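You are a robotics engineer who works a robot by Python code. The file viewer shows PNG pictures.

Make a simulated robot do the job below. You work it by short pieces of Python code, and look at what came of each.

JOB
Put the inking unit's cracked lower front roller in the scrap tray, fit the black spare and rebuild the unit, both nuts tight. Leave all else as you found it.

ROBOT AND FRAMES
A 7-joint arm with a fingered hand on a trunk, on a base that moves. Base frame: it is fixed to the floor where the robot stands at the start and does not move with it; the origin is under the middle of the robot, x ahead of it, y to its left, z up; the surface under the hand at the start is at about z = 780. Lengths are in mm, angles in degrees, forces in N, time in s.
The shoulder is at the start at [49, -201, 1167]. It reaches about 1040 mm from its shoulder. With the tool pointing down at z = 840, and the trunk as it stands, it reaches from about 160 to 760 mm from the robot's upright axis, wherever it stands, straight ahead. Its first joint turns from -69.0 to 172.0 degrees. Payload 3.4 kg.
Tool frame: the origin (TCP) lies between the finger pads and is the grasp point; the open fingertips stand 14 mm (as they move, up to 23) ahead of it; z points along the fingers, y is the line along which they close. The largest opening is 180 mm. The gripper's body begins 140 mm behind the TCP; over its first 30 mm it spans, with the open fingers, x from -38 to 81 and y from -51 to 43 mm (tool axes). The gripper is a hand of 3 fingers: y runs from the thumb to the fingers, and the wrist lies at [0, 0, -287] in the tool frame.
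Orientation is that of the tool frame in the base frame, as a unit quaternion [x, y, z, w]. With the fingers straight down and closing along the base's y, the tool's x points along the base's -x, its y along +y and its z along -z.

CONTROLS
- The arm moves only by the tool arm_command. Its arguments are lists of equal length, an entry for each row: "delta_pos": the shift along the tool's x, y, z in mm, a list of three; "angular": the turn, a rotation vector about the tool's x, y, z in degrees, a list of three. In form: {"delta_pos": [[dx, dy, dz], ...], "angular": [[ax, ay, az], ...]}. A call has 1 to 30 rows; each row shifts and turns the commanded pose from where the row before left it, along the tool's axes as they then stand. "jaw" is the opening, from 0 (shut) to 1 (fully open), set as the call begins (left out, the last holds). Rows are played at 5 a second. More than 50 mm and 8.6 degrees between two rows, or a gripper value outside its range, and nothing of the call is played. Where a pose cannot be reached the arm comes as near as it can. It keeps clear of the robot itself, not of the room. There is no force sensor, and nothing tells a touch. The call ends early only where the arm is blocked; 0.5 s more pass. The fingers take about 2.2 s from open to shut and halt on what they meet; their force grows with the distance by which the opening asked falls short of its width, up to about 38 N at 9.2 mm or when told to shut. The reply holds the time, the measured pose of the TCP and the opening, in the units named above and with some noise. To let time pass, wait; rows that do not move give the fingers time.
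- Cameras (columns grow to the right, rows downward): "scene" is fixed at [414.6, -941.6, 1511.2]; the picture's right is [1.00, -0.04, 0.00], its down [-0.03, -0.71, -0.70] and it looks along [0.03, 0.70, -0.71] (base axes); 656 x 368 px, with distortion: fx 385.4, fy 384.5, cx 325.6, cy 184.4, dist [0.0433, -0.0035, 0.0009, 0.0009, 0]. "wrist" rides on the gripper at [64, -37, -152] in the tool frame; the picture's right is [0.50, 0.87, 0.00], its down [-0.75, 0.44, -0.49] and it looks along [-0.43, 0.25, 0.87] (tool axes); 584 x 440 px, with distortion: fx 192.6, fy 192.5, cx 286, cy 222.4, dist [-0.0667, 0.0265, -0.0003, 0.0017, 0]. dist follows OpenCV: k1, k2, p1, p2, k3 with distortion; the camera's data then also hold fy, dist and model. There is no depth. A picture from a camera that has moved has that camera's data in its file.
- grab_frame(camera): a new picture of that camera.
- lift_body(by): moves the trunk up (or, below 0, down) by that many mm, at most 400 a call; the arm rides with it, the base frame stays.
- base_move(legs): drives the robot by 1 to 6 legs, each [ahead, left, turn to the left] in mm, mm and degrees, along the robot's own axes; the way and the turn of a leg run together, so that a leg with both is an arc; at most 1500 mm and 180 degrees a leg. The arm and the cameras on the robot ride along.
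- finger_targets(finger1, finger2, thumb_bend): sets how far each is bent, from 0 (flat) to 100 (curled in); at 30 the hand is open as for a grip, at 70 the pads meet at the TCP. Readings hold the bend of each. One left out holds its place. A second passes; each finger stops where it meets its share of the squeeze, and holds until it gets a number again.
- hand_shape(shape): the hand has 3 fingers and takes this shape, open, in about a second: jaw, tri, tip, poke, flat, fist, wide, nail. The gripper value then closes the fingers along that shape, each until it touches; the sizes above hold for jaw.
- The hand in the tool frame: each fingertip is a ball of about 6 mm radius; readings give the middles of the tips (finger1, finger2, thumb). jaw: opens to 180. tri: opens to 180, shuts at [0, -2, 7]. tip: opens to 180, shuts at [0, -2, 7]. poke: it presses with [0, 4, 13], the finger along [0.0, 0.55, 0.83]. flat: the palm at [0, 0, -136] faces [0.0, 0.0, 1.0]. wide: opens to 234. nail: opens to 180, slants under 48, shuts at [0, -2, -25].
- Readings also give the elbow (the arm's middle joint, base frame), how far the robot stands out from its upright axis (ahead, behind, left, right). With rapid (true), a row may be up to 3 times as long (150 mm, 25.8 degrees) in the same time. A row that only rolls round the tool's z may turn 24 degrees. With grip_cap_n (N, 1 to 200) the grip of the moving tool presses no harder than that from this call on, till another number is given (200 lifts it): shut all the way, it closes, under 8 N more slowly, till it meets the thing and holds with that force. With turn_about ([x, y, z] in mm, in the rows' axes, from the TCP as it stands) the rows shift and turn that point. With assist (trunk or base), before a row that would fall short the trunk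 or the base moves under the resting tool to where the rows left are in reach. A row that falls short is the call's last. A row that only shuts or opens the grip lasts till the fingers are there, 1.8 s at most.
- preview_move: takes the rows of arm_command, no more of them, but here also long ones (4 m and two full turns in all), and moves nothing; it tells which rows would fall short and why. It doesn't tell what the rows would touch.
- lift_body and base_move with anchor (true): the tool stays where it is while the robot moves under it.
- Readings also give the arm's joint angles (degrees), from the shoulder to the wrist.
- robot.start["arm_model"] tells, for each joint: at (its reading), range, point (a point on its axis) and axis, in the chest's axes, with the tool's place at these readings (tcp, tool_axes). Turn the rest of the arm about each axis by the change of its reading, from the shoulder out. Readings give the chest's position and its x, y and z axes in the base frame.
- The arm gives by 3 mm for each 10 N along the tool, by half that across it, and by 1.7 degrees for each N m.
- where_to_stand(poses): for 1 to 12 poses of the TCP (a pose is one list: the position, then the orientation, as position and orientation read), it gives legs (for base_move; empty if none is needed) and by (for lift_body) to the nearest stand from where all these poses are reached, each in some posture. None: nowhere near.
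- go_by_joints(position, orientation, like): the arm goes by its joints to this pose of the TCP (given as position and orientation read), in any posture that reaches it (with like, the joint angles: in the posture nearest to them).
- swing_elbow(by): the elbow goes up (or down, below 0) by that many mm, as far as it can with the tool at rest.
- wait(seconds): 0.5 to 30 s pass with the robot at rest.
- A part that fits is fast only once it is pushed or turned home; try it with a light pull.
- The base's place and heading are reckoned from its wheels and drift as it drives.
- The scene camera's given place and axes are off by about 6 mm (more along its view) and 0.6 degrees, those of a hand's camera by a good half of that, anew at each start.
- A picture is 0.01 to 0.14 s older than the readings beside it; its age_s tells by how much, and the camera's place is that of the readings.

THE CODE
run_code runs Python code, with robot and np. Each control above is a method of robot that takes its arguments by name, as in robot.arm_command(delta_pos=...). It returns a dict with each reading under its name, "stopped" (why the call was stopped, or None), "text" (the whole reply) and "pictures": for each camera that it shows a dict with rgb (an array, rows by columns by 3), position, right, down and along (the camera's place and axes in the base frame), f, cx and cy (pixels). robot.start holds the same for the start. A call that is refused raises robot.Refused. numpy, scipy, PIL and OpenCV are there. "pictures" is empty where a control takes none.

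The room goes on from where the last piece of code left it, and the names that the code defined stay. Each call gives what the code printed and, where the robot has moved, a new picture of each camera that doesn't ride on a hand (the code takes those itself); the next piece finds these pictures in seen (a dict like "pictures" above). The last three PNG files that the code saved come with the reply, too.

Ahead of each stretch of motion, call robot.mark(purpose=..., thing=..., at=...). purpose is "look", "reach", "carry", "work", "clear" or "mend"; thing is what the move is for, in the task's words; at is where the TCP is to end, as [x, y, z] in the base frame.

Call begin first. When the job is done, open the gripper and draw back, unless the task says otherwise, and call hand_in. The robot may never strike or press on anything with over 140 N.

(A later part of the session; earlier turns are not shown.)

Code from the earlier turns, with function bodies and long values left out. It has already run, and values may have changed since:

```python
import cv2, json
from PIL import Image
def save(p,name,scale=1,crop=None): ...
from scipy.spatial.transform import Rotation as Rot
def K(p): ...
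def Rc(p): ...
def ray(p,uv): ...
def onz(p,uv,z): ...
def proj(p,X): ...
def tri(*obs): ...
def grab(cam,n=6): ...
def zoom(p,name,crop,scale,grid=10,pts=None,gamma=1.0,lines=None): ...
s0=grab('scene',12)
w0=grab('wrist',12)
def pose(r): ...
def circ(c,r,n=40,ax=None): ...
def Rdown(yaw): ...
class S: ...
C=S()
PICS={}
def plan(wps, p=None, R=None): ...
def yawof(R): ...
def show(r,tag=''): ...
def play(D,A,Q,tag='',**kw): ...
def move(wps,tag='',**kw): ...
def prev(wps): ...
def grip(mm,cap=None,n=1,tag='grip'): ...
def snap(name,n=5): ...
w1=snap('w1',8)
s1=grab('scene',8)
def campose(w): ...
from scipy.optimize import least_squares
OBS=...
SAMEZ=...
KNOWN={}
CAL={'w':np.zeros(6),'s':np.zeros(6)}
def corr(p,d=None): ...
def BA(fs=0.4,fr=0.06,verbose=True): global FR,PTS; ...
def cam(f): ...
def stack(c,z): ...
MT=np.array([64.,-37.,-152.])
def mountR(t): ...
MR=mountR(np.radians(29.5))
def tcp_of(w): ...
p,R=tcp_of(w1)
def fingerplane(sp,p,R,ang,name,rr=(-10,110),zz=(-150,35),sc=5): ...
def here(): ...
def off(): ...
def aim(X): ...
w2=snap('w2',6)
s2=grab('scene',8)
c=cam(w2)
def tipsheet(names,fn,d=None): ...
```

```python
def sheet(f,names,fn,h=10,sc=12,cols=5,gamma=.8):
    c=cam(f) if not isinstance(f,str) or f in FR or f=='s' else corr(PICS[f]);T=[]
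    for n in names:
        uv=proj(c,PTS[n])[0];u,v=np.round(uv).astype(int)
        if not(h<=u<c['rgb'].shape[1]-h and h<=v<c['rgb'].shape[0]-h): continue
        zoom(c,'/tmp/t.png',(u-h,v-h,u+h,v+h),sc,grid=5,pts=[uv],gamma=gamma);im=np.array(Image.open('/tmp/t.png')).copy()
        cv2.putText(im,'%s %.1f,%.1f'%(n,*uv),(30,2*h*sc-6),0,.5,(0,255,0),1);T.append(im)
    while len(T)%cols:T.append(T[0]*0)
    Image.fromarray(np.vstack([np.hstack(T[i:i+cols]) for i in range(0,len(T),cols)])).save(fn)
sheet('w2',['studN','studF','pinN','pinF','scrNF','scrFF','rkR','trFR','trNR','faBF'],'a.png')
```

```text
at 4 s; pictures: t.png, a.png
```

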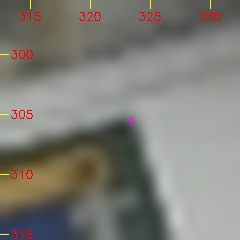

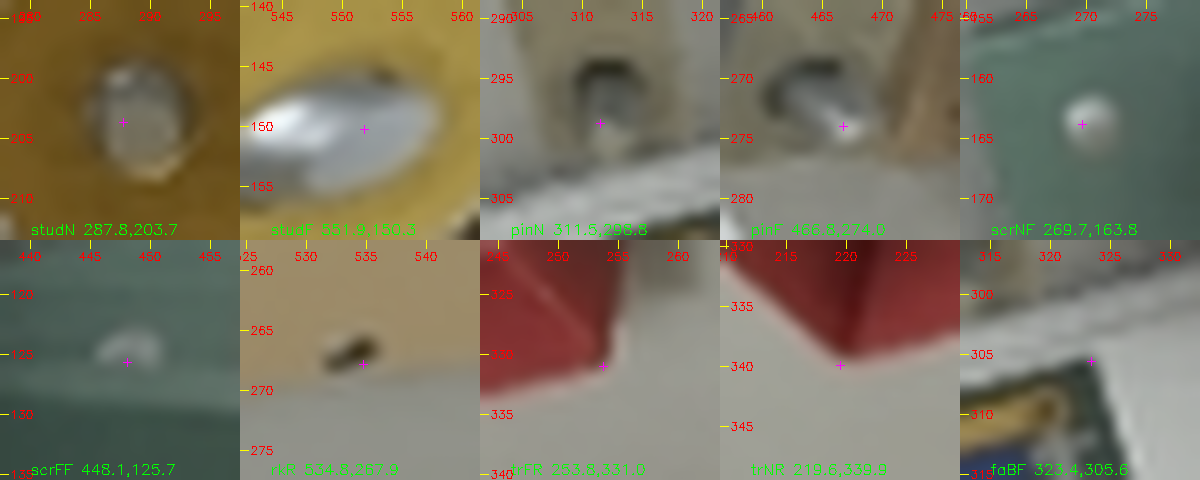

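```python
def add(f,d):
    for n,uv in d.items(): OBS.setdefault(n,{})[f]=uv
add('w2',dict(studN=(289.4,204.6),studF=(552.6,151.0),pinN=(312.6,300.2),pinF=(466.8,274.2),scrNF=(270.3,164),scrFF=(448.3,125.4),rkR=(533.6,267.2),trFR=(253.9,330.7),trNR=(220,339.6),faBF=(323.5,305.3)))
def tt(r,z,a): return [r*np.cos(np.radians(a)),r*np.sin(np.radians(a)),z]
HAND=[(tt(31.4,6.9,30),(314.7,190.3),.5),(tt(31.4,6.9,150),(284.3,235.0),.5),(tt(31.4,6.9,270),(253.5,190.3),.5),
(tt(40.7,6.9,30),(325.0,185.5),.5),(tt(40.7,6.9,150),(284.3,242.8),.5),(tt(40.7,6.9,270),(243.0,185.3),.5),
(tt(96,6.7,150),(284.6,281.2),.8),(tt(96,6.7,30),(387,153.5),1.2),(tt(96,6.7,270),(181.2,153.5),1.2)]
TC=dict(w0);TC['position']=MT;TC['right'],TC['down'],TC['along']=MR.T
HX=np.array([h[0] for h in HAND]);HU=np.array([h[1] for h in HAND]);HS=np.array([h[2] for h in HAND])[:,None]
def BA(fs=0.5,fr=0.08,verbose=True,only=None):
    global PTS,FR
    names=[n for n in OBS if len(OBS[n])>1];frames=sorted({f for n in names for f in OBS[n] if f!='s'})
    X0=np.array([tri(*[(corr(PICS[f]),uv) for f,uv in OBS[n].items()])[0] for n in names])
    byf={f:([i for i,n in enumerate(names) if f in OBS[n]],np.array([OBS[n][f] for n in names if f in OBS[n]])) for f in frames+['s']}
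    nf=len(frames)
    def res(x,det=False):
        dw,ds=x[:6],x[6:12];df=x[12:12+6*nf].reshape(-1,6);X=x[12+6*nf:].reshape(-1,3);r=[];dd={}
        for f,(idx,uv) in byf.items():
            c=corr(PICS[f],ds if f=='s' else dw+df[frames.index(f)]);e=proj(c,X[idx])-uv;r.append(e.ravel()/.4);dd[f]={names[i]:e[k].round(1).tolist() for k,i in enumerate(idx) if np.abs(e[k]).max()>.7}
        e=proj(corr(TC,dw),HX)-HU;r.append((e/HS).ravel());dd['hand']=e.round(1).tolist()
        if det: return {k:v for k,v in dd.items() if len(v)}
        r+=[dw/[3,3,4,.35,.35,.35],ds/[6,6,9,.6,.6,.6],(df/[fs,fs,fs,fr,fr,fr]).ravel(),[(X[names.index(a),2]-X[names.index(b),2])/.5 for a,b in SAMEZ]]
        for n,(v,sg) in KNOWN.items(): r.append((X[names.index(n)]-v)/sg)
        return np.concatenate(r)
    o=least_squares(res,np.r_[CAL['w'],CAL['s'],np.zeros(6*nf),X0.ravel()],loss='soft_l1',f_scale=1.5)
    x=o.x;CAL['w'],CAL['s']=x[:6],x[6:12];cov=np.linalg.inv(o.jac.T@o.jac);sd=np.sqrt(np.diag(cov))
    PTS.update(zip(names,x[12+6*nf:].reshape(-1,3)));FR=dict(zip(frames,x[12:12+6*nf].reshape(-1,6)))
    print('w',x[:6].round(2),sd[:6].round(2),'\ns',x[6:12].round(2),sd[6:12].round(2),'cost',round(o.cost,1),len(o.fun)-len(x));print(res(x,True));print({f:v.round(2).tolist() for f,v in FR.items()})
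    if verbose:
        for i,n in enumerate(names):
            if only is None or n in only: print(n,PTS[n].round(1),sd[12+6*nf+3*i:15+6*nf+3*i].round(1))
BA()
```

```text
w [ 0.89 -0.65 -1.54 -0.41  0.26  0.14] [0.65 0.55 0.72 0.16 0.2  0.17] 
s [ 2.13  1.86 -1.65 -0.21  0.05  0.07] [3.42 3.15 4.97 0.2  0.21 0.19] cost 24.6 85
{'w0': {'studN': [0.3, 0.8]}, 'w2': {'pinN': [-0.3, -0.9]}, 'hand': [[0.4, -0.0], [0.0, 0.2], [-0.4, 0.1], [-0.2, -0.3], [0.1, -0.0], [0.4, 0.1], [0.0, 0.0], [-0.1, -0.6], [0.1, -0.1]]}
{'w0': [-0.09, 0.87, -0.01, -0.09, -0.06, 0.0], 'w1': [0.28, -0.07, 0.01, 0.07, -0.01, 0.0], 'w2': [-0.58, -0.61, -0.0, -0.01, 0.05, 0.01]}
studN [ 413.8 -288.5  937.2] [0.9 0.6 1.8]
studF [384.2 -71.  937.2] [1.1 2.2 1.9]
pinN [ 581.1 -266.2  911.2] [1.9 1.  2. ]
pinF [551.9 -49.5 911.1] [2.  2.2 2. ]
scrNF [ 407.  -315.1  793.5] [0.9 0.9 2.7]
scrNR [ 595.3 -289.2  793.6] [2.1 1.6 2.7]
scrFF [371.5 -48.5 793.5] [1.2 2.3 2.7]
rkR [679.1 241.  788.6] [4.2 6.6 4.5]
rkF [327.  193.9 788.6] [2.  6.1 4.6]
trFR [ 805.7 -404.8  821.1] [3.2 1.8 2.5]
trNR [ 842.2 -503.6  820.9] [3.5 2.2 2.5]
trFL [ 499.9 -515.   821.2] [1.5 1.5 2.5]
cBN [ 789.8 -351.6  788.4] [3.5 2.  3.3]
cBF [654.   42.5 788.4] [3.  3.9 3.3]
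icN [725.  -37.2 862.8] [3.5 3.7 3.5]
icW [ 864.4 -306.7  936.6] [3.9 2.  2.4]
faBF [ 753.2 -227.   796.6] [3.1 1.7 2.9]
faTF [ 784.8 -215.8  856.3] [3.3 1.9 2.7]
faTN [ 816.1 -303.5  855.1] [3.4 1.8 2.6]
faBN [ 784.1 -314.2  796.3] [3.5 2.1 3.4]
peak [ 790.4   41.  1012.9] [3.7 3.3 2.1]
at 4 s; pictures: none, as the robot has not moved
```

```python
o=np.mean([off(),np.array(C.last['position'])-C.p],0);print(o)
move([(np.array((413.8,-288.5,942))-o,Rdown(-35),8),(np.array((413.8,-288.5,937.3))-o,Rdown(-35),8)],'down',jaw=44/180)
print(here()[0].round(2))
robot.mark(purpose='work',thing='near nut',at=[413.8,-288.5,938])
r=grip(0,cap=30)
def tipc(r=None):
    r=r or C.last;T=np.array(r['fingertips']);A=2*(T[1:,:2]-T[0,:2]);b=(T[1:,:2]**2).sum(1)-(T[0,:2]**2).sum();c=np.linalg.solve(A,b)
    p,R=here();print('tips',T.tolist(),'centre',c.round(1),'dia %.1f'%(2*np.linalg.norm(T[0,:2]-c)-12),'tcp',p.round(1),'base',(p+R.apply([c[0],c[1],T[:,2].mean()])).round(1));return c
tipc()
w3=snap('w3',6); s3=grab('scene',8)
zoom(w3,'a.png',(230,160,345,275),9,gamma=.8)
zoom(s3,'c.png',(280,120,350,190),14,gamma=.8)
```

```text
[-0.72607911  0.53887453  0.43156537]
down t 5.1 p [ 412.2 -289.5  937.8] err [-2.3 -0.5  0.9] rerr [-0.04  0.25  0.2 ] yaw -34.8 gap 43.3 bend [60.0, 60.0, 61.0] J [-15.5, 130.9, 10.0, 120.0, -61.6, 59.8, 158.5] 
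[ 413.21 -287.33  938.49]
grip t 6.8 p [ 412.2 -290.4  936.8] err [-2.3 -1.4 -0.1] rerr [0.1  0.33 0.34] yaw -34.7 gap 24.1 bend [65.0, 66.0, 65.0] J [-15.5, 130.9, 9.9, 120.0, -61.7, 59.8, 158.4] 
tips [[16.1, 9.7, 7.2], [-15.6, 8.4, 6.2], [0.0, -14.5, 5.5]] centre [0.5 2.6] dia 22.2 tcp [ 414.1 -289.   937. ] base [ 415.1 -286.5  930.7]
at 7 s; pictures: scene, a.png, c.png
```

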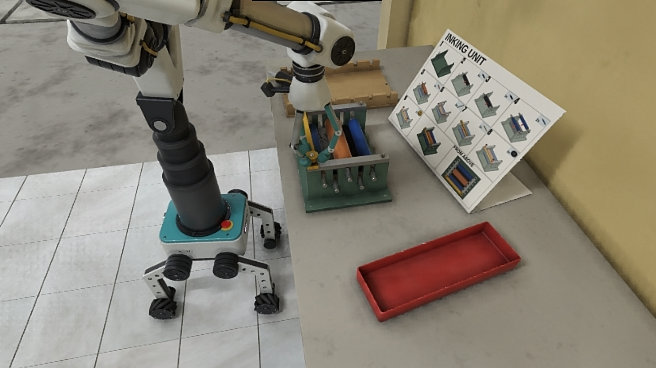

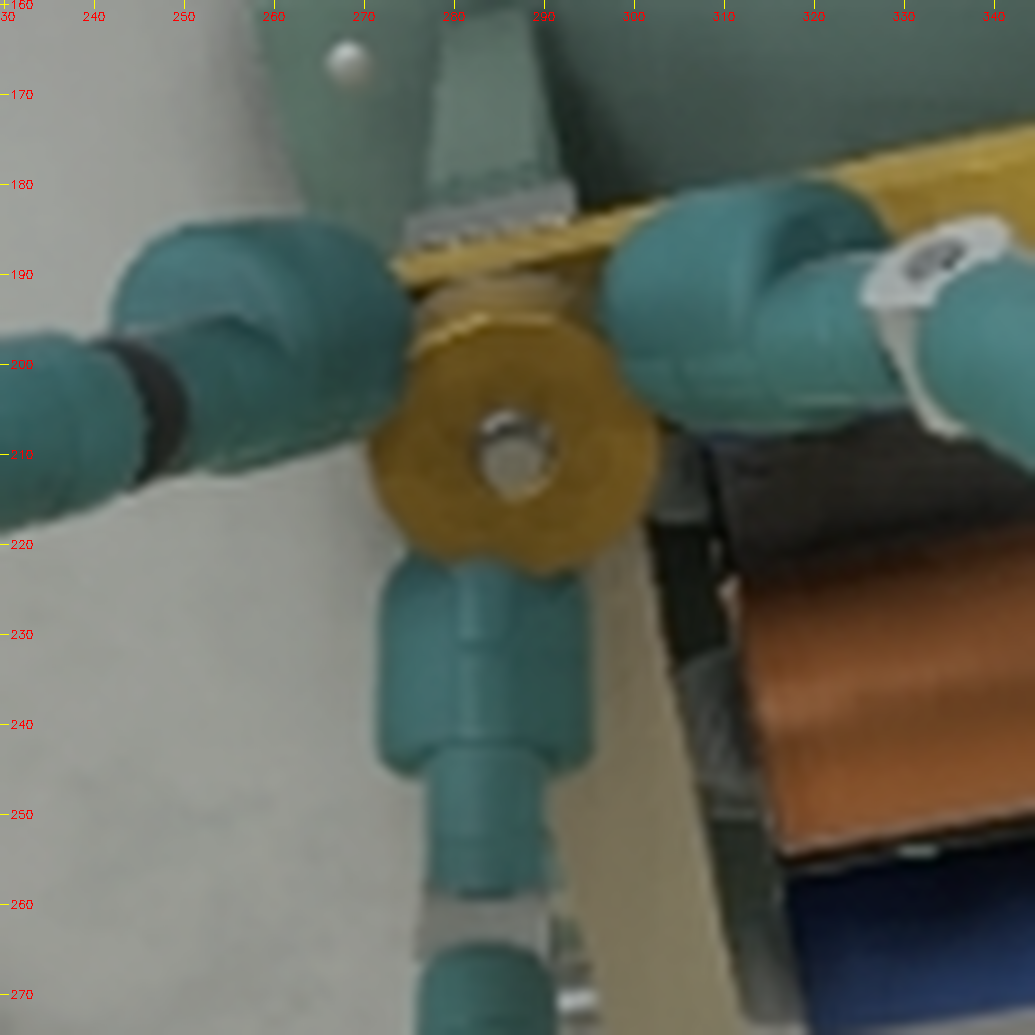

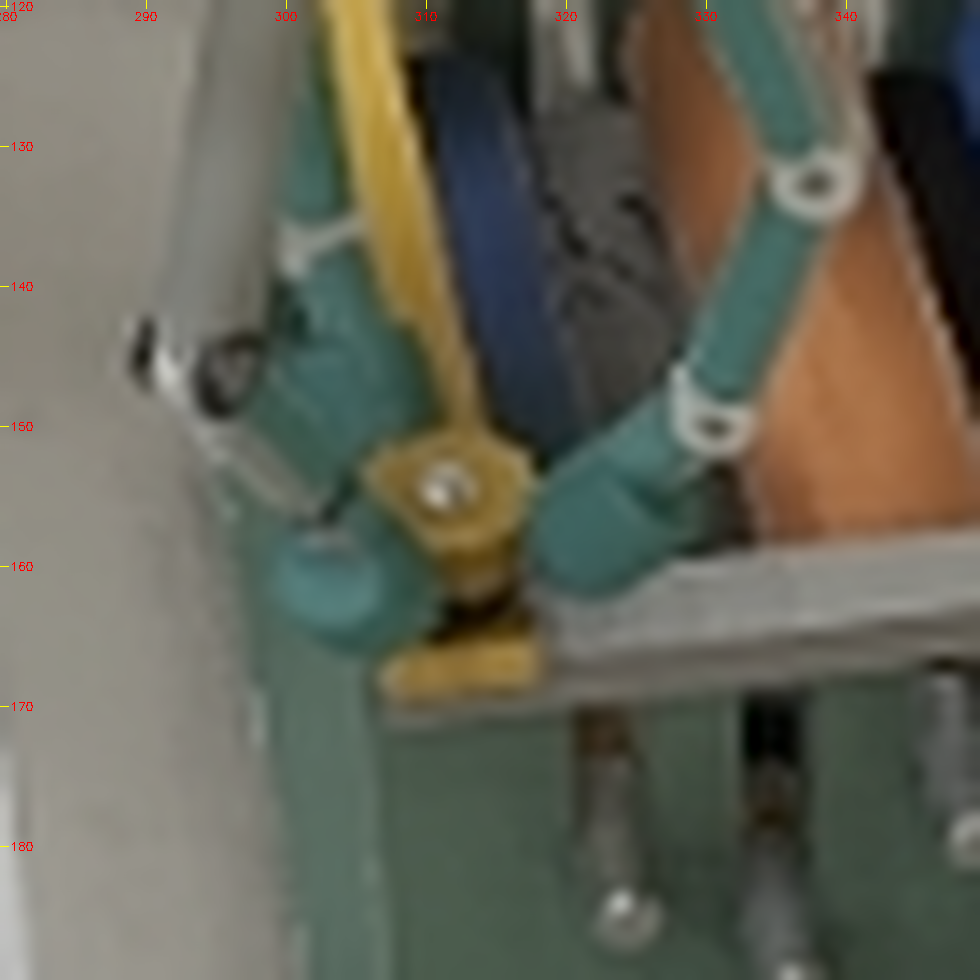

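```python
def toolpt(uv,z):
    return onz(corr(TC,CAL['w']),uv,z)
print(toolpt((286.8,208.8),3),toolpt((286.8,210.5),0))
d=C.R.apply([0.8,2.1,0])
move([(C.p+d,C.R,8)],'centre')
tipc()
w3=snap('w3',4)
zoom(w3,'a.png',(230,160,345,275),9,gamma=.8,lines=[proj(corr(TC,CAL['w']),circ((0,0,3),14))])
print(C.p)
```

```text
[0.84760332 2.23997427 3.        ] [0.64809213 2.32582367 0.        ]
centre t 7.4 p [ 412.5 -289.9  936.7] err [-2.6 -3.  -0.2] rerr [-0.04  0.25  0.34] yaw -34.7 gap 24.5 bend [65.0, 66.0, 65.0] J [-15.8, 131.2, 10.1, 120.0, -61.6, 59.7, 158.6] 
tips [[15.5, 9.2, 6.7], [-14.7, 6.9, 6.1], [-0.3, -16.2, 5.3]] centre [1.  0.6] dia 21.7 tcp [ 412.8 -289.2  937.1] base [ 412.3 -288.2  931. ]
[ 415.07526799 -286.85979409  936.86843463]
at 7 s; pictures: scene, a.png
```

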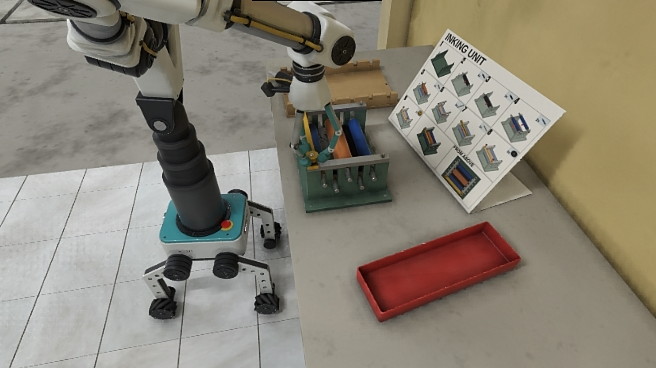

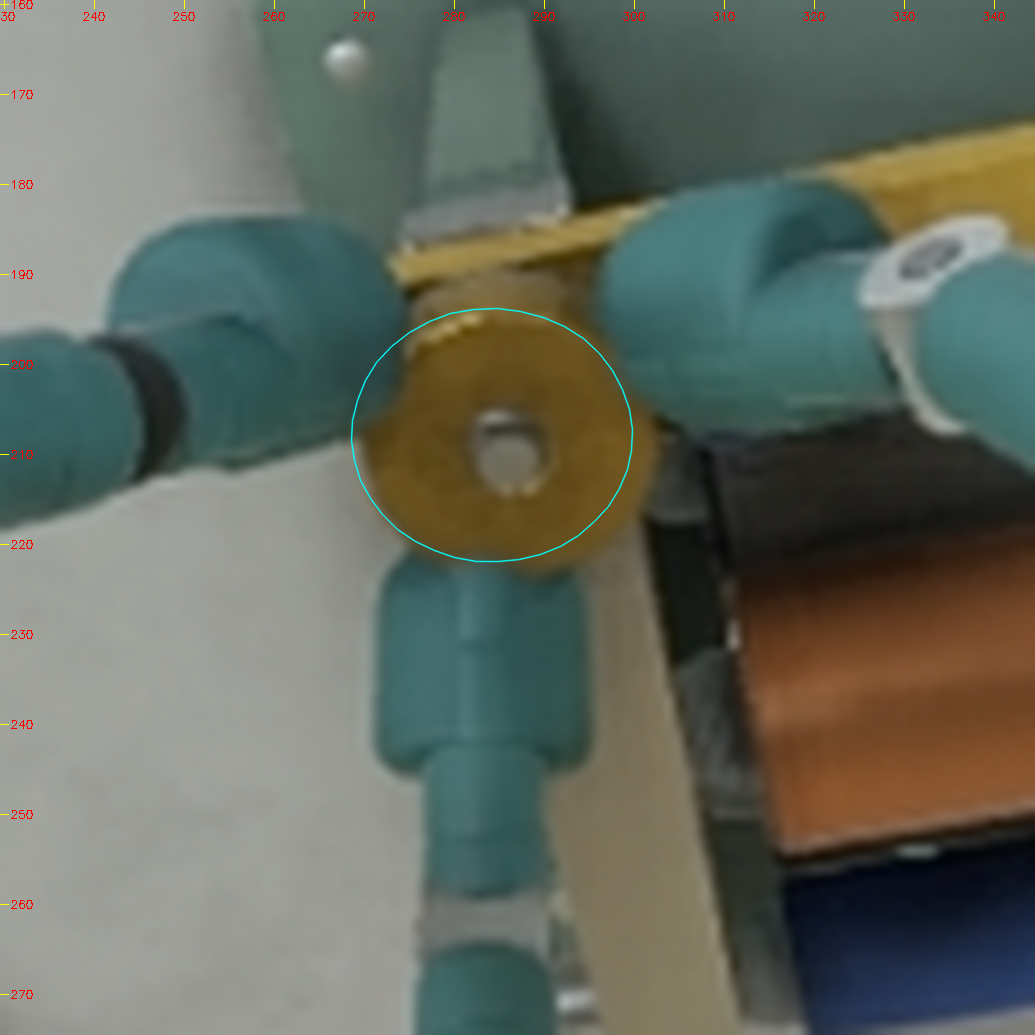

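```python
def roll(steps,tag='roll',dz=0,**kw):
    # steps: degrees, + is anticlockwise seen from above; dz (up) as a separate last row
    D=[];A=[];Q=[];R=C.R;p=C.p.copy()
    for s in steps:
        R=R*Rot.from_rotvec([0,0,-np.radians(s)]);D.append([0,0,0]);A.append([0,0,-float(s)]);Q.append((p.copy(),R))
    if dz:
        p=p+R.apply([0,0,-dz]);D.append([0,0,-float(dz)]);A.append([0,0,0]);Q.append((p.copy(),R))
    return play(D,A,Q,tag=tag,**kw)
robot.mark(purpose='work',thing='near nut',at=[413.5,-288,938])
roll([8,16]+[23.9]*6)
tipc()
w4=snap('w4',4);s4=grab('scene',6)
zoom(w4,'a.png',(230,160,345,275),9,gamma=.8,lines=[proj(corr(TC,CAL['w']),circ((0,0,3),14))])
zoom(w4,'b.png',(0,0,584,440),2,grid=20)
zoom(s4,'c.png',(280,120,350,190),14,gamma=.8)
```

```text
roll t 9.8 p [ 414.8 -285.9  937. ] err [-0.3  1.   0.1] rerr [-0.3  -0.12  0.06] yaw 132.5 gap 24.7 bend [64.0, 66.0, 65.0] J [-27.5, 117.6, 30.9, 119.4, -72.7, 74.8, -0.5] 
tips [[16.6, 9.2, 7.0], [-14.9, 8.7, 6.5], [-0.6, -15.4, 5.6]] centre [1.  1.8] dia 22.6 tcp [ 413.9 -284.6  937. ] base [ 413.2 -286.6  930.7]
at 10 s; pictures: scene, a.png, b.png, c.png
```

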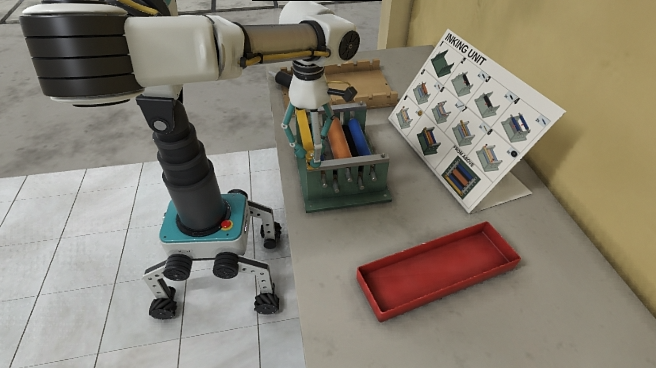

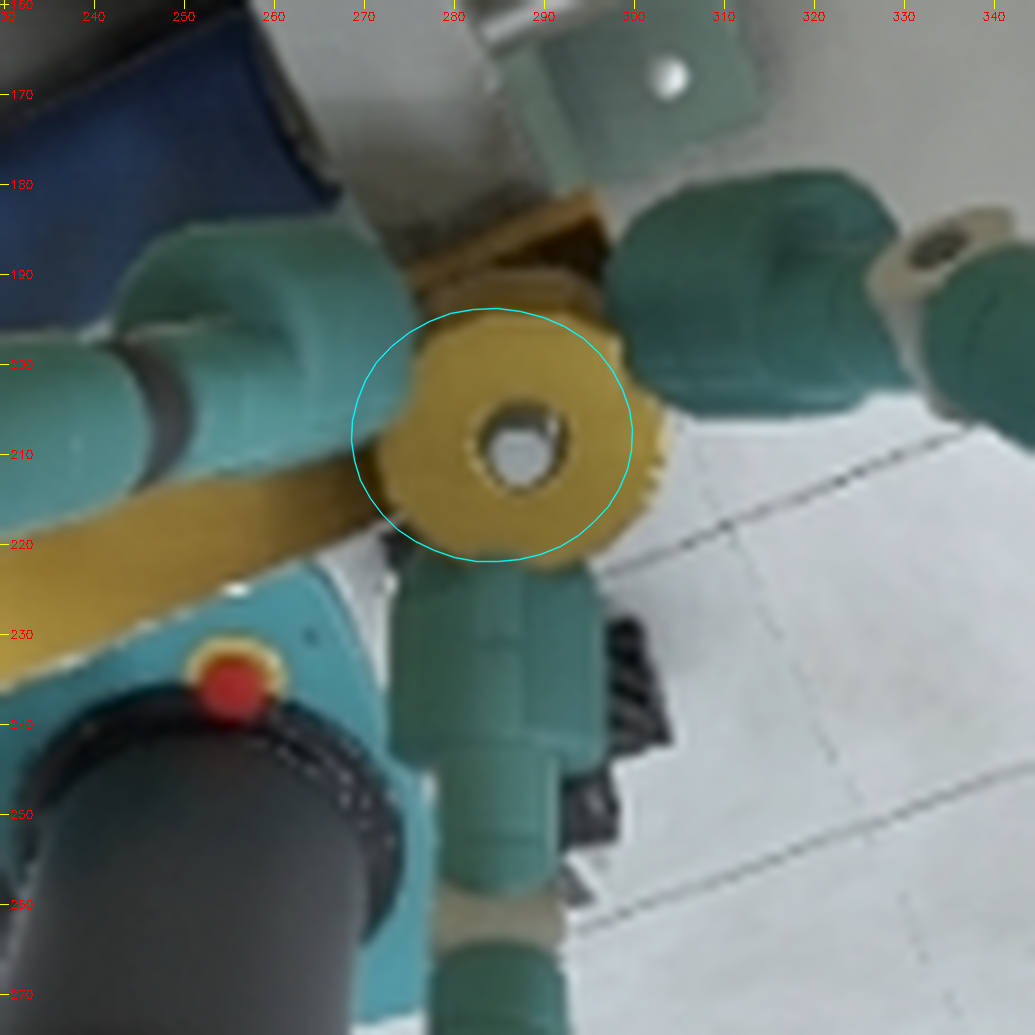

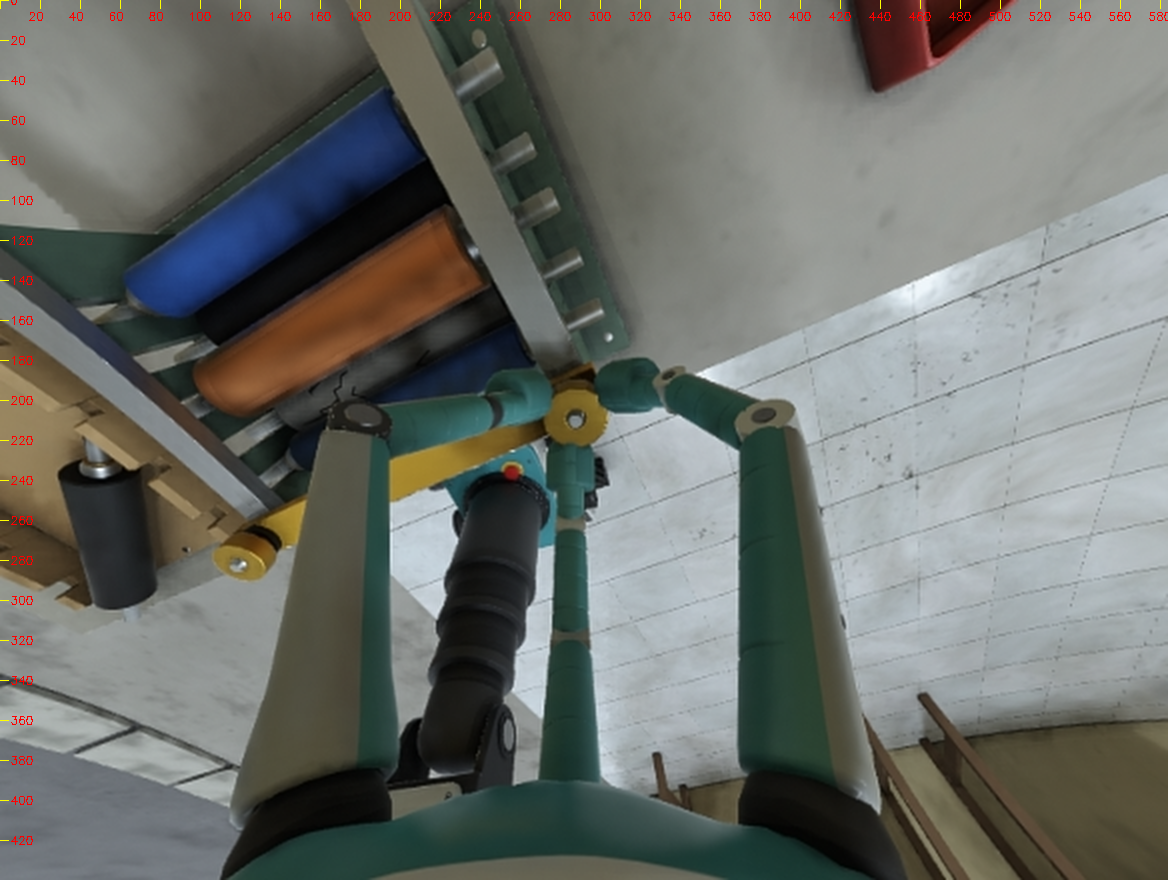

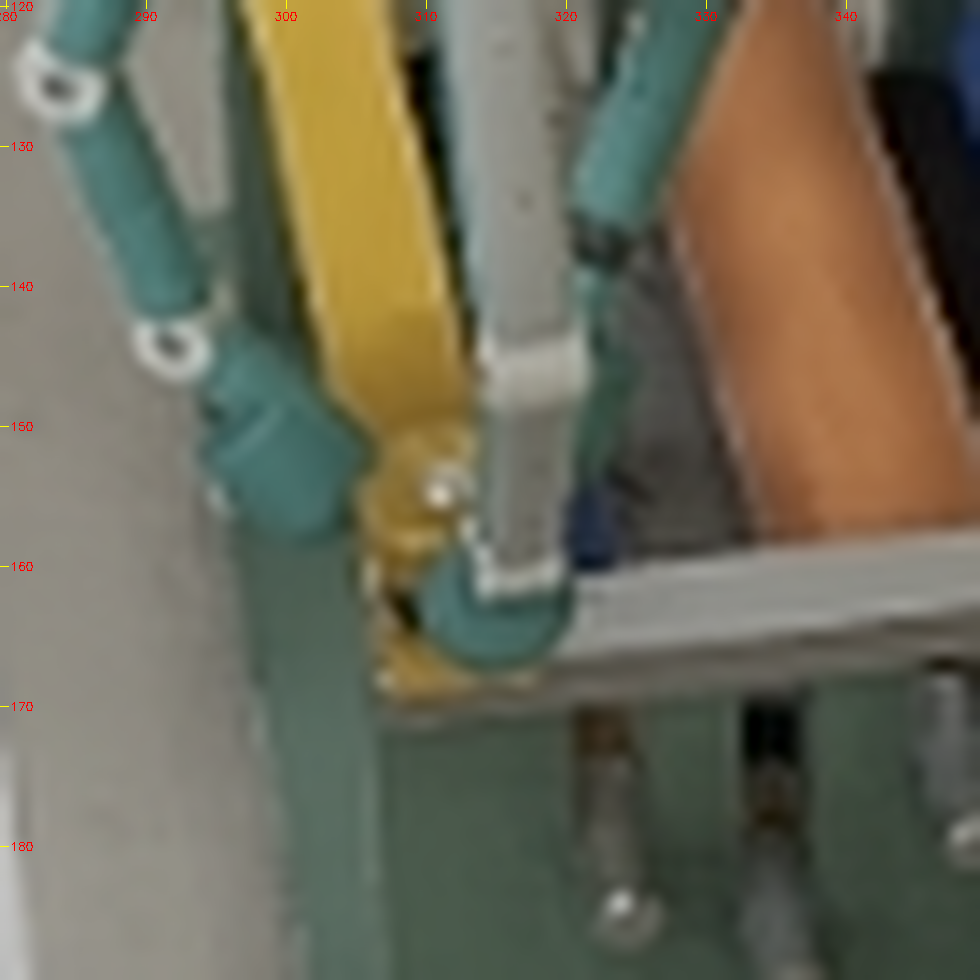

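```python
move([(C.p+[-0.3,-0.3,1.0],C.R,8)],'up')
roll([23.9]*6+[14])
tipc()
w5=snap('w5',4);s5=grab('scene',6)
TCc=lambda:corr(TC,CAL['w'])
zoom(w5,'a.png',(255,180,315,240),16,grid=5,gamma=.8)
zoom(w5,'b.png',(0,0,584,440),2,grid=20)
zoom(s5,'c.png',(290,135,335,180),20,gamma=.8)
```

```text
up t 10.4 p [ 414.7 -286.1  937.1] err [-0.1  1.1 -0.8] rerr [-0.26 -0.01  0.06] yaw 132.5 gap 24.7 bend [64.0, 66.0, 65.0] J [-27.5, 117.5, 30.9, 119.3, -72.5, 74.9, -0.7] 
roll t 12.4 p [ 412.6 -289.6  938.7] err [-2.2 -2.4  0.8] rerr [-0.35  0.1   0.15] yaw -70.1 gap 24.8 bend [65.0, 66.0, 65.0] J [-35.1, 113.6, 41.5, 119.2, -75.8, 80.8, -156.2] 
tips [[16.8, 8.4, 5.9], [-13.8, 6.8, 6.2], [-0.2, -15.4, 6.9]] centre [1.8 1.1] dia 21.3 tcp [ 411.9 -289.2  938. ] base [ 412.3 -287.1  931.6]
at 12 s; pictures: scene, a.png, b.png, c.png
```

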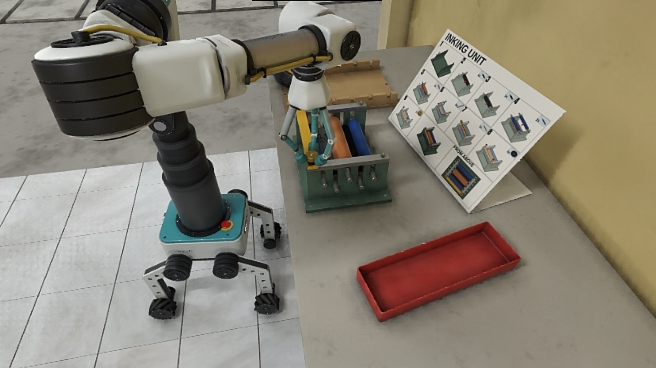

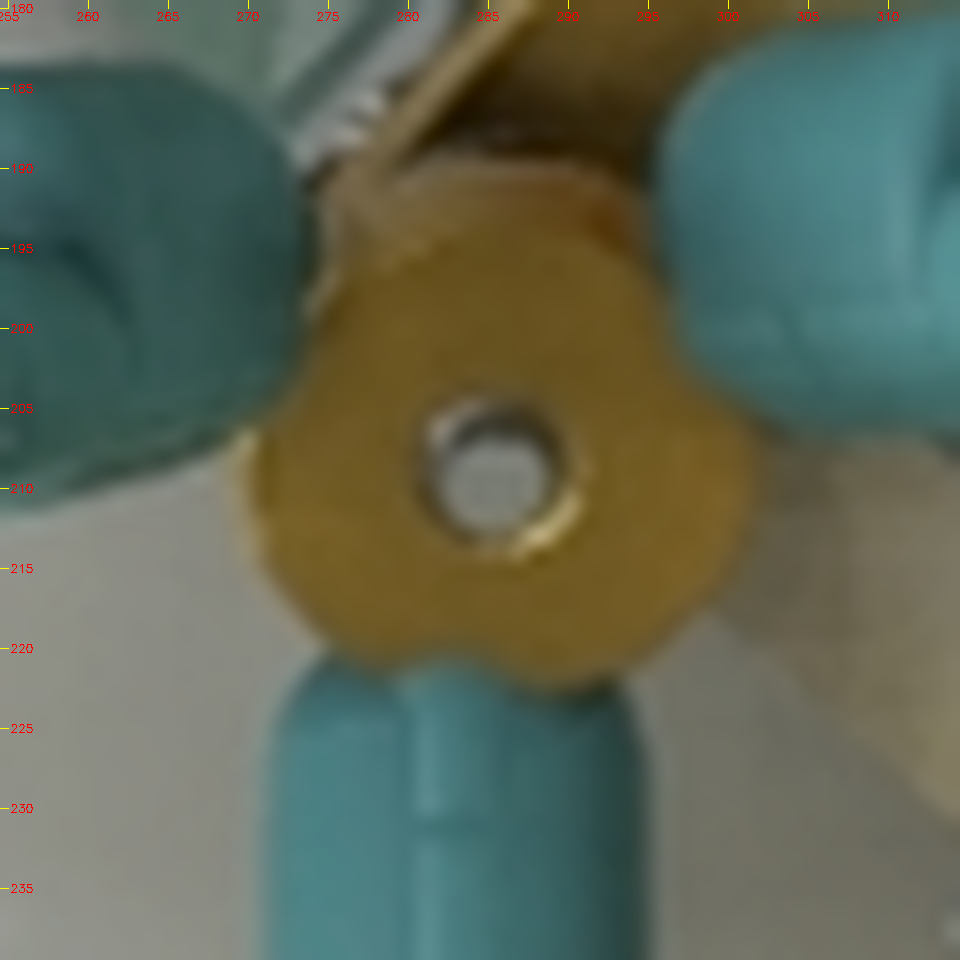

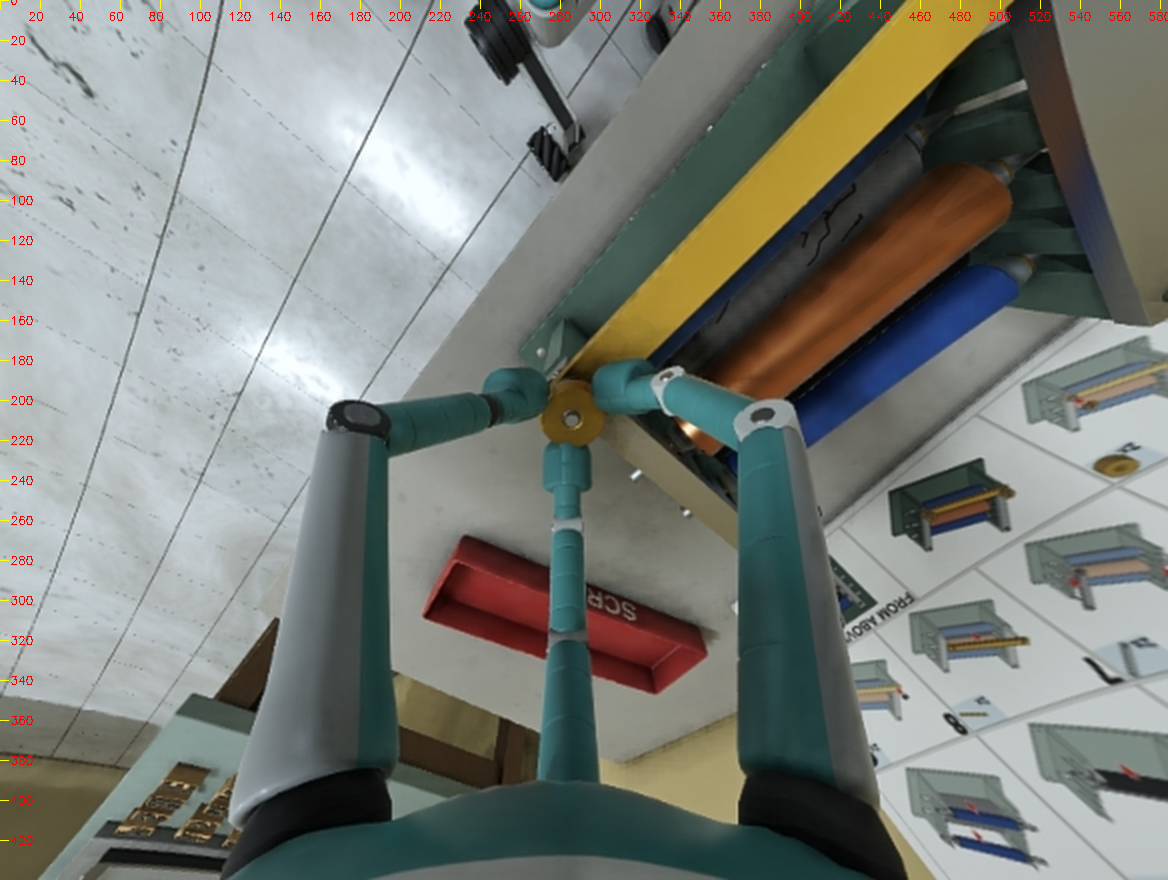

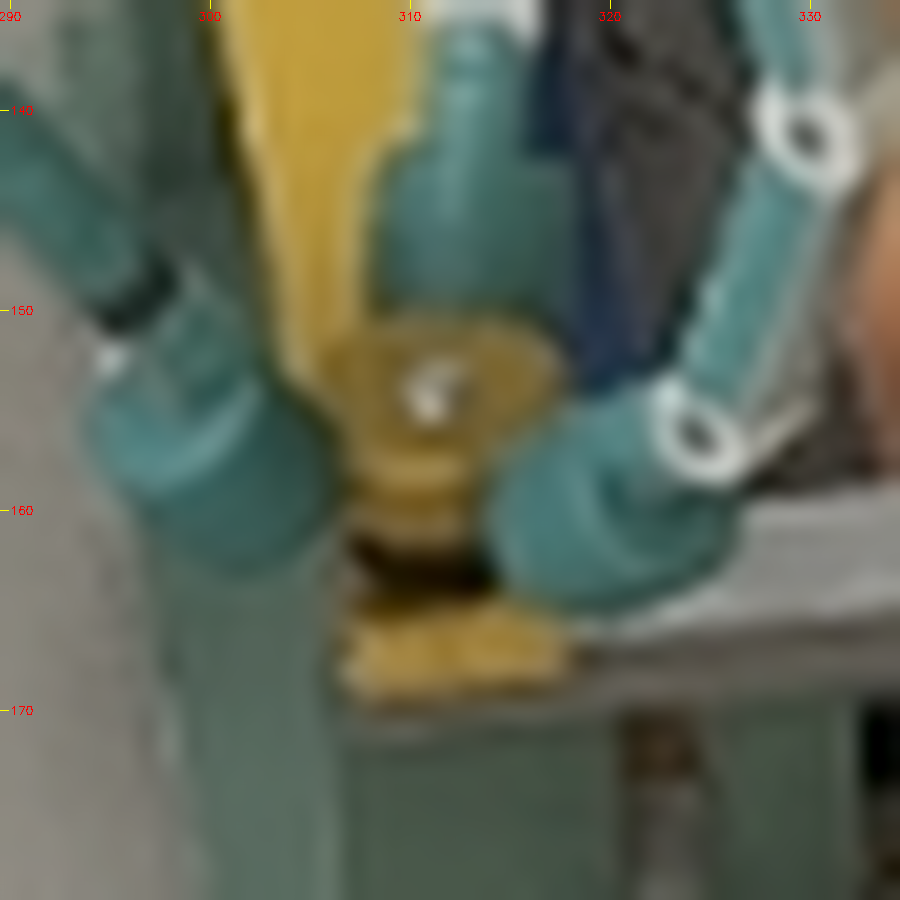

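```python
TURN={'N':324.8,'F':0}
move([(C.p+[0,0,3.0],C.R,8)],'pull')
tipc()
w6=snap('w6',4)
zoom(w6,'a.png',(255,180,315,240),16,grid=5,gamma=.8)
```

```text
pull t 12.9 p [ 412.7 -289.6  939.1] err [-2.1 -2.4 -1.8] rerr [-0.47  0.33  0.15] yaw -70.1 gap 24.1 bend [65.0, 66.0, 65.0] J [-35.0, 113.7, 41.6, 119.1, -75.7, 80.8, -156.2] 
tips [[16.8, 8.4, 5.9], [-13.8, 6.8, 6.2], [-0.2, -15.4, 6.9]] centre [1.8 1.1] dia 21.3 tcp [ 412.1 -289.2  938.4] base [ 412.5 -287.2  932.1]
at 13 s; pictures: scene, a.png
```

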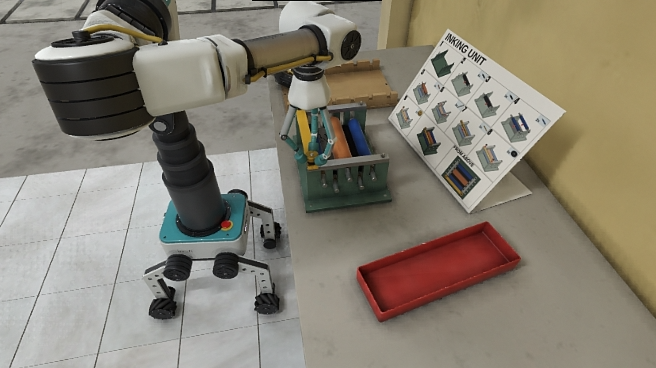

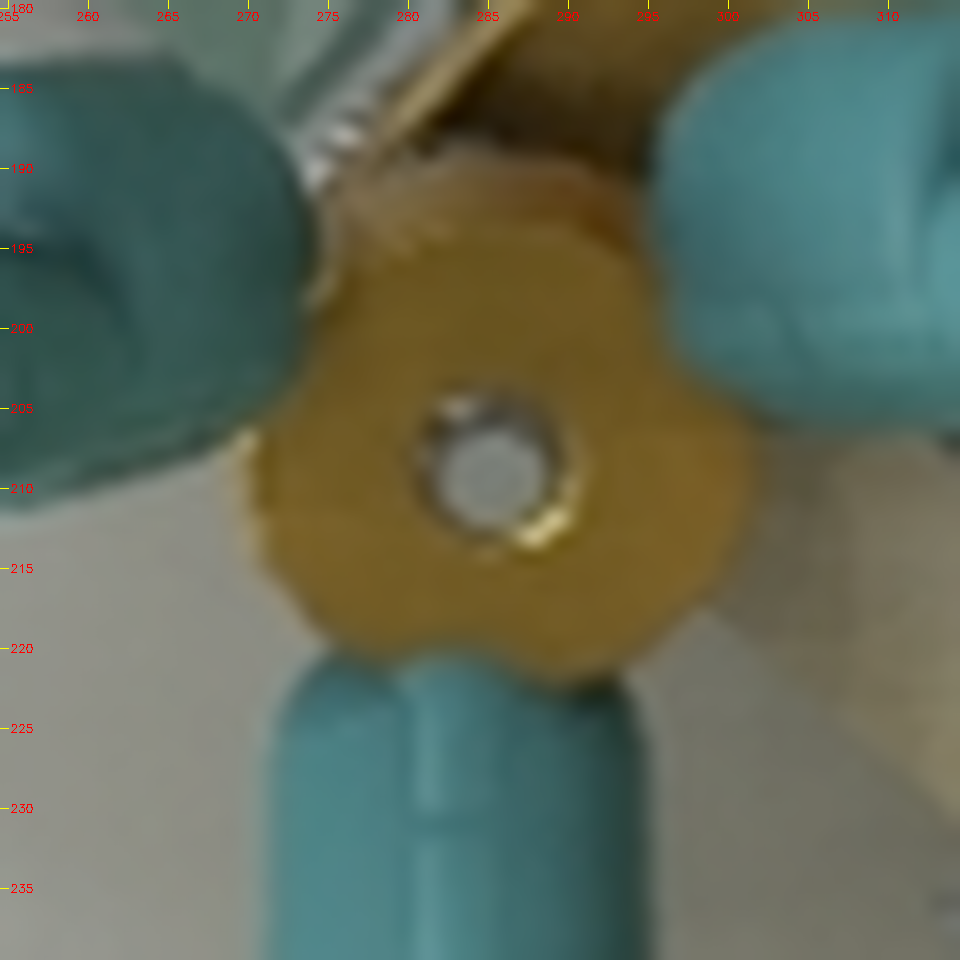

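```python
def seq(items,tag='seq',**kw):
    # items: ('m',pos,R,step[,astep]) | ('r',deg) pure roll | ('z',n) still rows
    D=[];A=[];Q=[];p=C.p.copy();R=C.R
    for it in items:
        if it[0]=='m':
            d,a,q=plan([(it[1],R if it[2] is None else it[2])+tuple(it[3:])],p,R);D+=d;A+=a;Q+=q;p,R=q[-1]
        elif it[0]=='r':
            n=int(np.ceil(abs(it[1])/(it[2] if len(it)>2 else 23.9)));s=it[1]/n
            for i in range(n):
                R=R*Rot.from_rotvec([0,0,-np.radians(s)]);D.append([0,0,0]);A.append([0,0,-float(s)]);Q.append((p.copy(),R))
        else:
            for i in range(it[1]): D.append([0,0,0]);A.append([0,0,0]);Q.append((p.copy(),R))
    return play(D,A,Q,tag=tag,**kw)
NUT={'N':np.array([414.4,-287.6])}
seq([('m',(*NUT['N'],938.3),None,8),('z',1),('r',-325)],'back',jaw=40/180)
print(here()[0])
w7=snap('w7',4);s7=grab('scene',8)
zoom(w7,'a.png',(255,180,315,240),16,grid=5,gamma=.8,lines=[proj(TCc(),circ((0,0,3),14)),proj(TCc(),circ((0,0,1),3))])
zoom(s7,'c.png',(290,135,335,180),20,gamma=.8)
```

```text
back t 16.7 p [ 413.  -286.8  939.8] err [-1.4  0.8  1.5] rerr [ 0.    0.   -0.18] yaw -35.4 gap 40.0 bend [61.0, 61.0, 61.0] J [-16.0, 130.0, 11.4, 120.1, -62.4, 60.7, 159.9] 
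[ 412.77086414 -285.5768449   940.92105616]
at 17 s; pictures: scene, a.png, c.png
```

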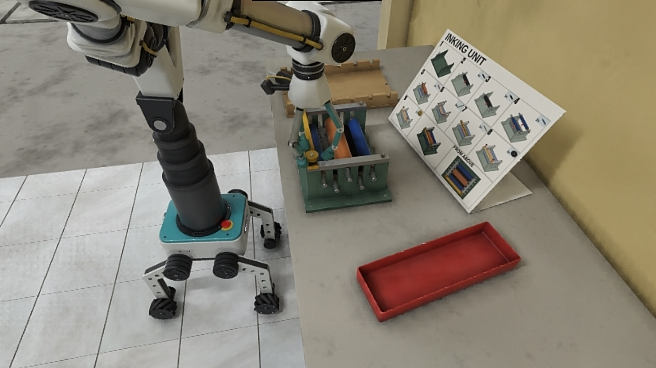

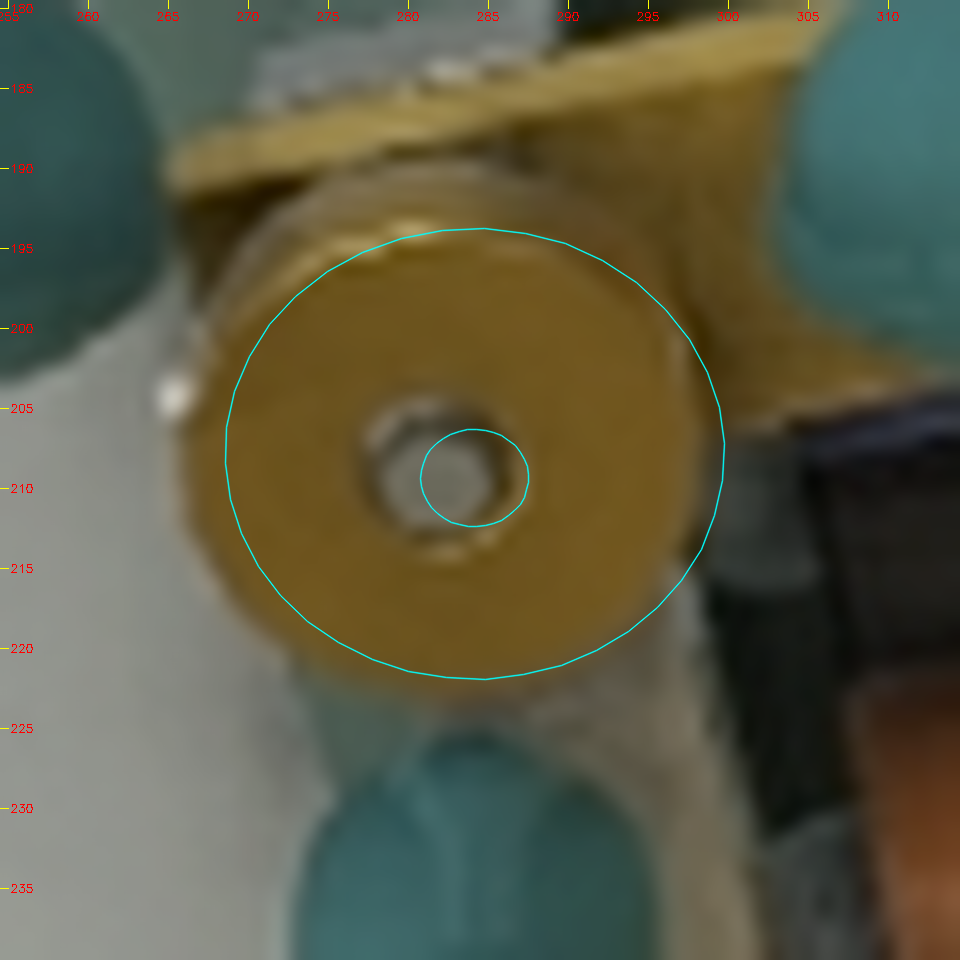

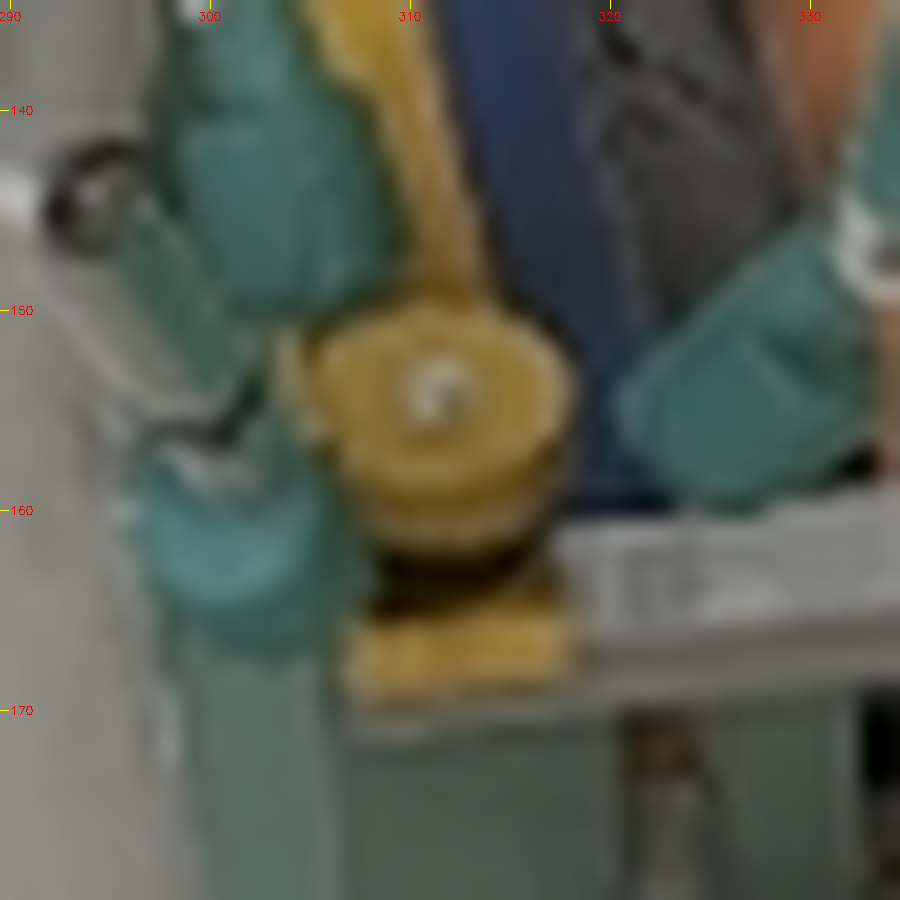

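```python
def hole(w,guess=(284,208),rad=8):
    im=w['rgb'].astype(float);u0,v0=guess
    for it in range(3):
        U,V=np.meshgrid(np.arange(im.shape[1]),np.arange(im.shape[0]));m=((U-u0)**2+(V-v0)**2<rad**2)
        sat=(im[...,0]-im[...,2]);ref=np.median(sat[((U-u0)**2+(V-v0)**2<(rad+2)**2)&~m])
        wgt=np.clip((ref*.7-sat)/(ref*.4),0,1)*m
        u0,v0=(U*wgt).sum()/wgt.sum(),(V*wgt).sum()/wgt.sum()
    return np.array([u0,v0]),wgt.sum()
for n in('w3','w4','w5','w6','w7'): print(n,hole(PICS[n]))
NUT['N']=np.array([415.2,-289.0])
move([((*NUT['N'],937.6),C.R,8)],'centre',jaw=36/180)
w=snap('t',2);print(hole(w),here()[0])
grip(0,cap=16);tipc()
w=snap('t',2);print(hole(w))
seq([('r',10),('r',156),('m',C.p+[0,0,1.2],None,8),('r',159)],'unscrew');TURN['N']+=325
tipc()
w8=snap('w8',4);print(hole(w8))
zoom(w8,'a.png',(255,180,315,240),16,grid=5,gamma=.8)
```

```text
w3 (array([285.71288683, 208.89213634]), np.float64(53.087301587301575))
w4 (array([287.58606016, 209.11095435]), np.float64(68.2391304347826))
w5 (array([285.0740349 , 208.63088313]), np.float64(55.61764705882353))
w6 (array([285.10543131, 208.31182109]), np.float64(55.892857142857146))
w7 (array([281.67605634, 208.63661972]), np.float64(50.71428571428571))
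centre t 17.5 p [ 413.4 -287.5  937.9] err [-1.8  1.5  0.3] rerr [ 0.    0.   -0.08] yaw -35.3 gap 34.3 bend [63.0, 63.0, 62.0] J [-16.0, 129.9, 11.3, 120.0, -62.5, 60.7, 159.8] 
(array([283.10108626, 208.72626198]), np.float64(55.10563380281689)) [ 413.45883595 -287.82797642  938.7138897 ]
grip t 19.0 p [ 412.6 -288.4  938.4] err [-2.6  0.6  0.8] rerr [ 0.    0.   -0.18] yaw -35.4 gap 25.0 bend [65.0, 65.0, 64.0] J [-16.1, 129.9, 11.3, 120.1, -62.6, 60.7, 159.8] 
tips [[14.6, 7.4, 6.7], [-14.7, 9.3, 6.7], [0.1, -17.5, 6.4]] centre [-0.6 -0.4] dia 22.2 tcp [ 413.9 -286.4  939. ] base [ 414.1 -287.1  932.4]
(array([283.23595159, 209.37208047]), np.float64(51.48015873015871))
unscrew t 22.8 p [ 413.6 -286.3  939.3] err [-1.6  2.7  0.5] rerr [-0.   -0.   -0.01] yaw -70.2 gap 25.1 bend [65.0, 65.0, 64.0] J [-35.8, 112.5, 42.4, 119.0, -76.0, 81.0, -156.8] 
tips [[14.6, 7.4, 6.7], [-14.7, 9.3, 6.7], [0.1, -17.5, 6.4]] centre [-0.6 -0.4] dia 22.2 tcp [ 414.3 -285.6  940.2] base [ 414.1 -286.4  933.6]
(array([283.06190983, 209.43469876]), np.float64(56.11194029850746))
at 23 s; pictures: scene, a.png
```

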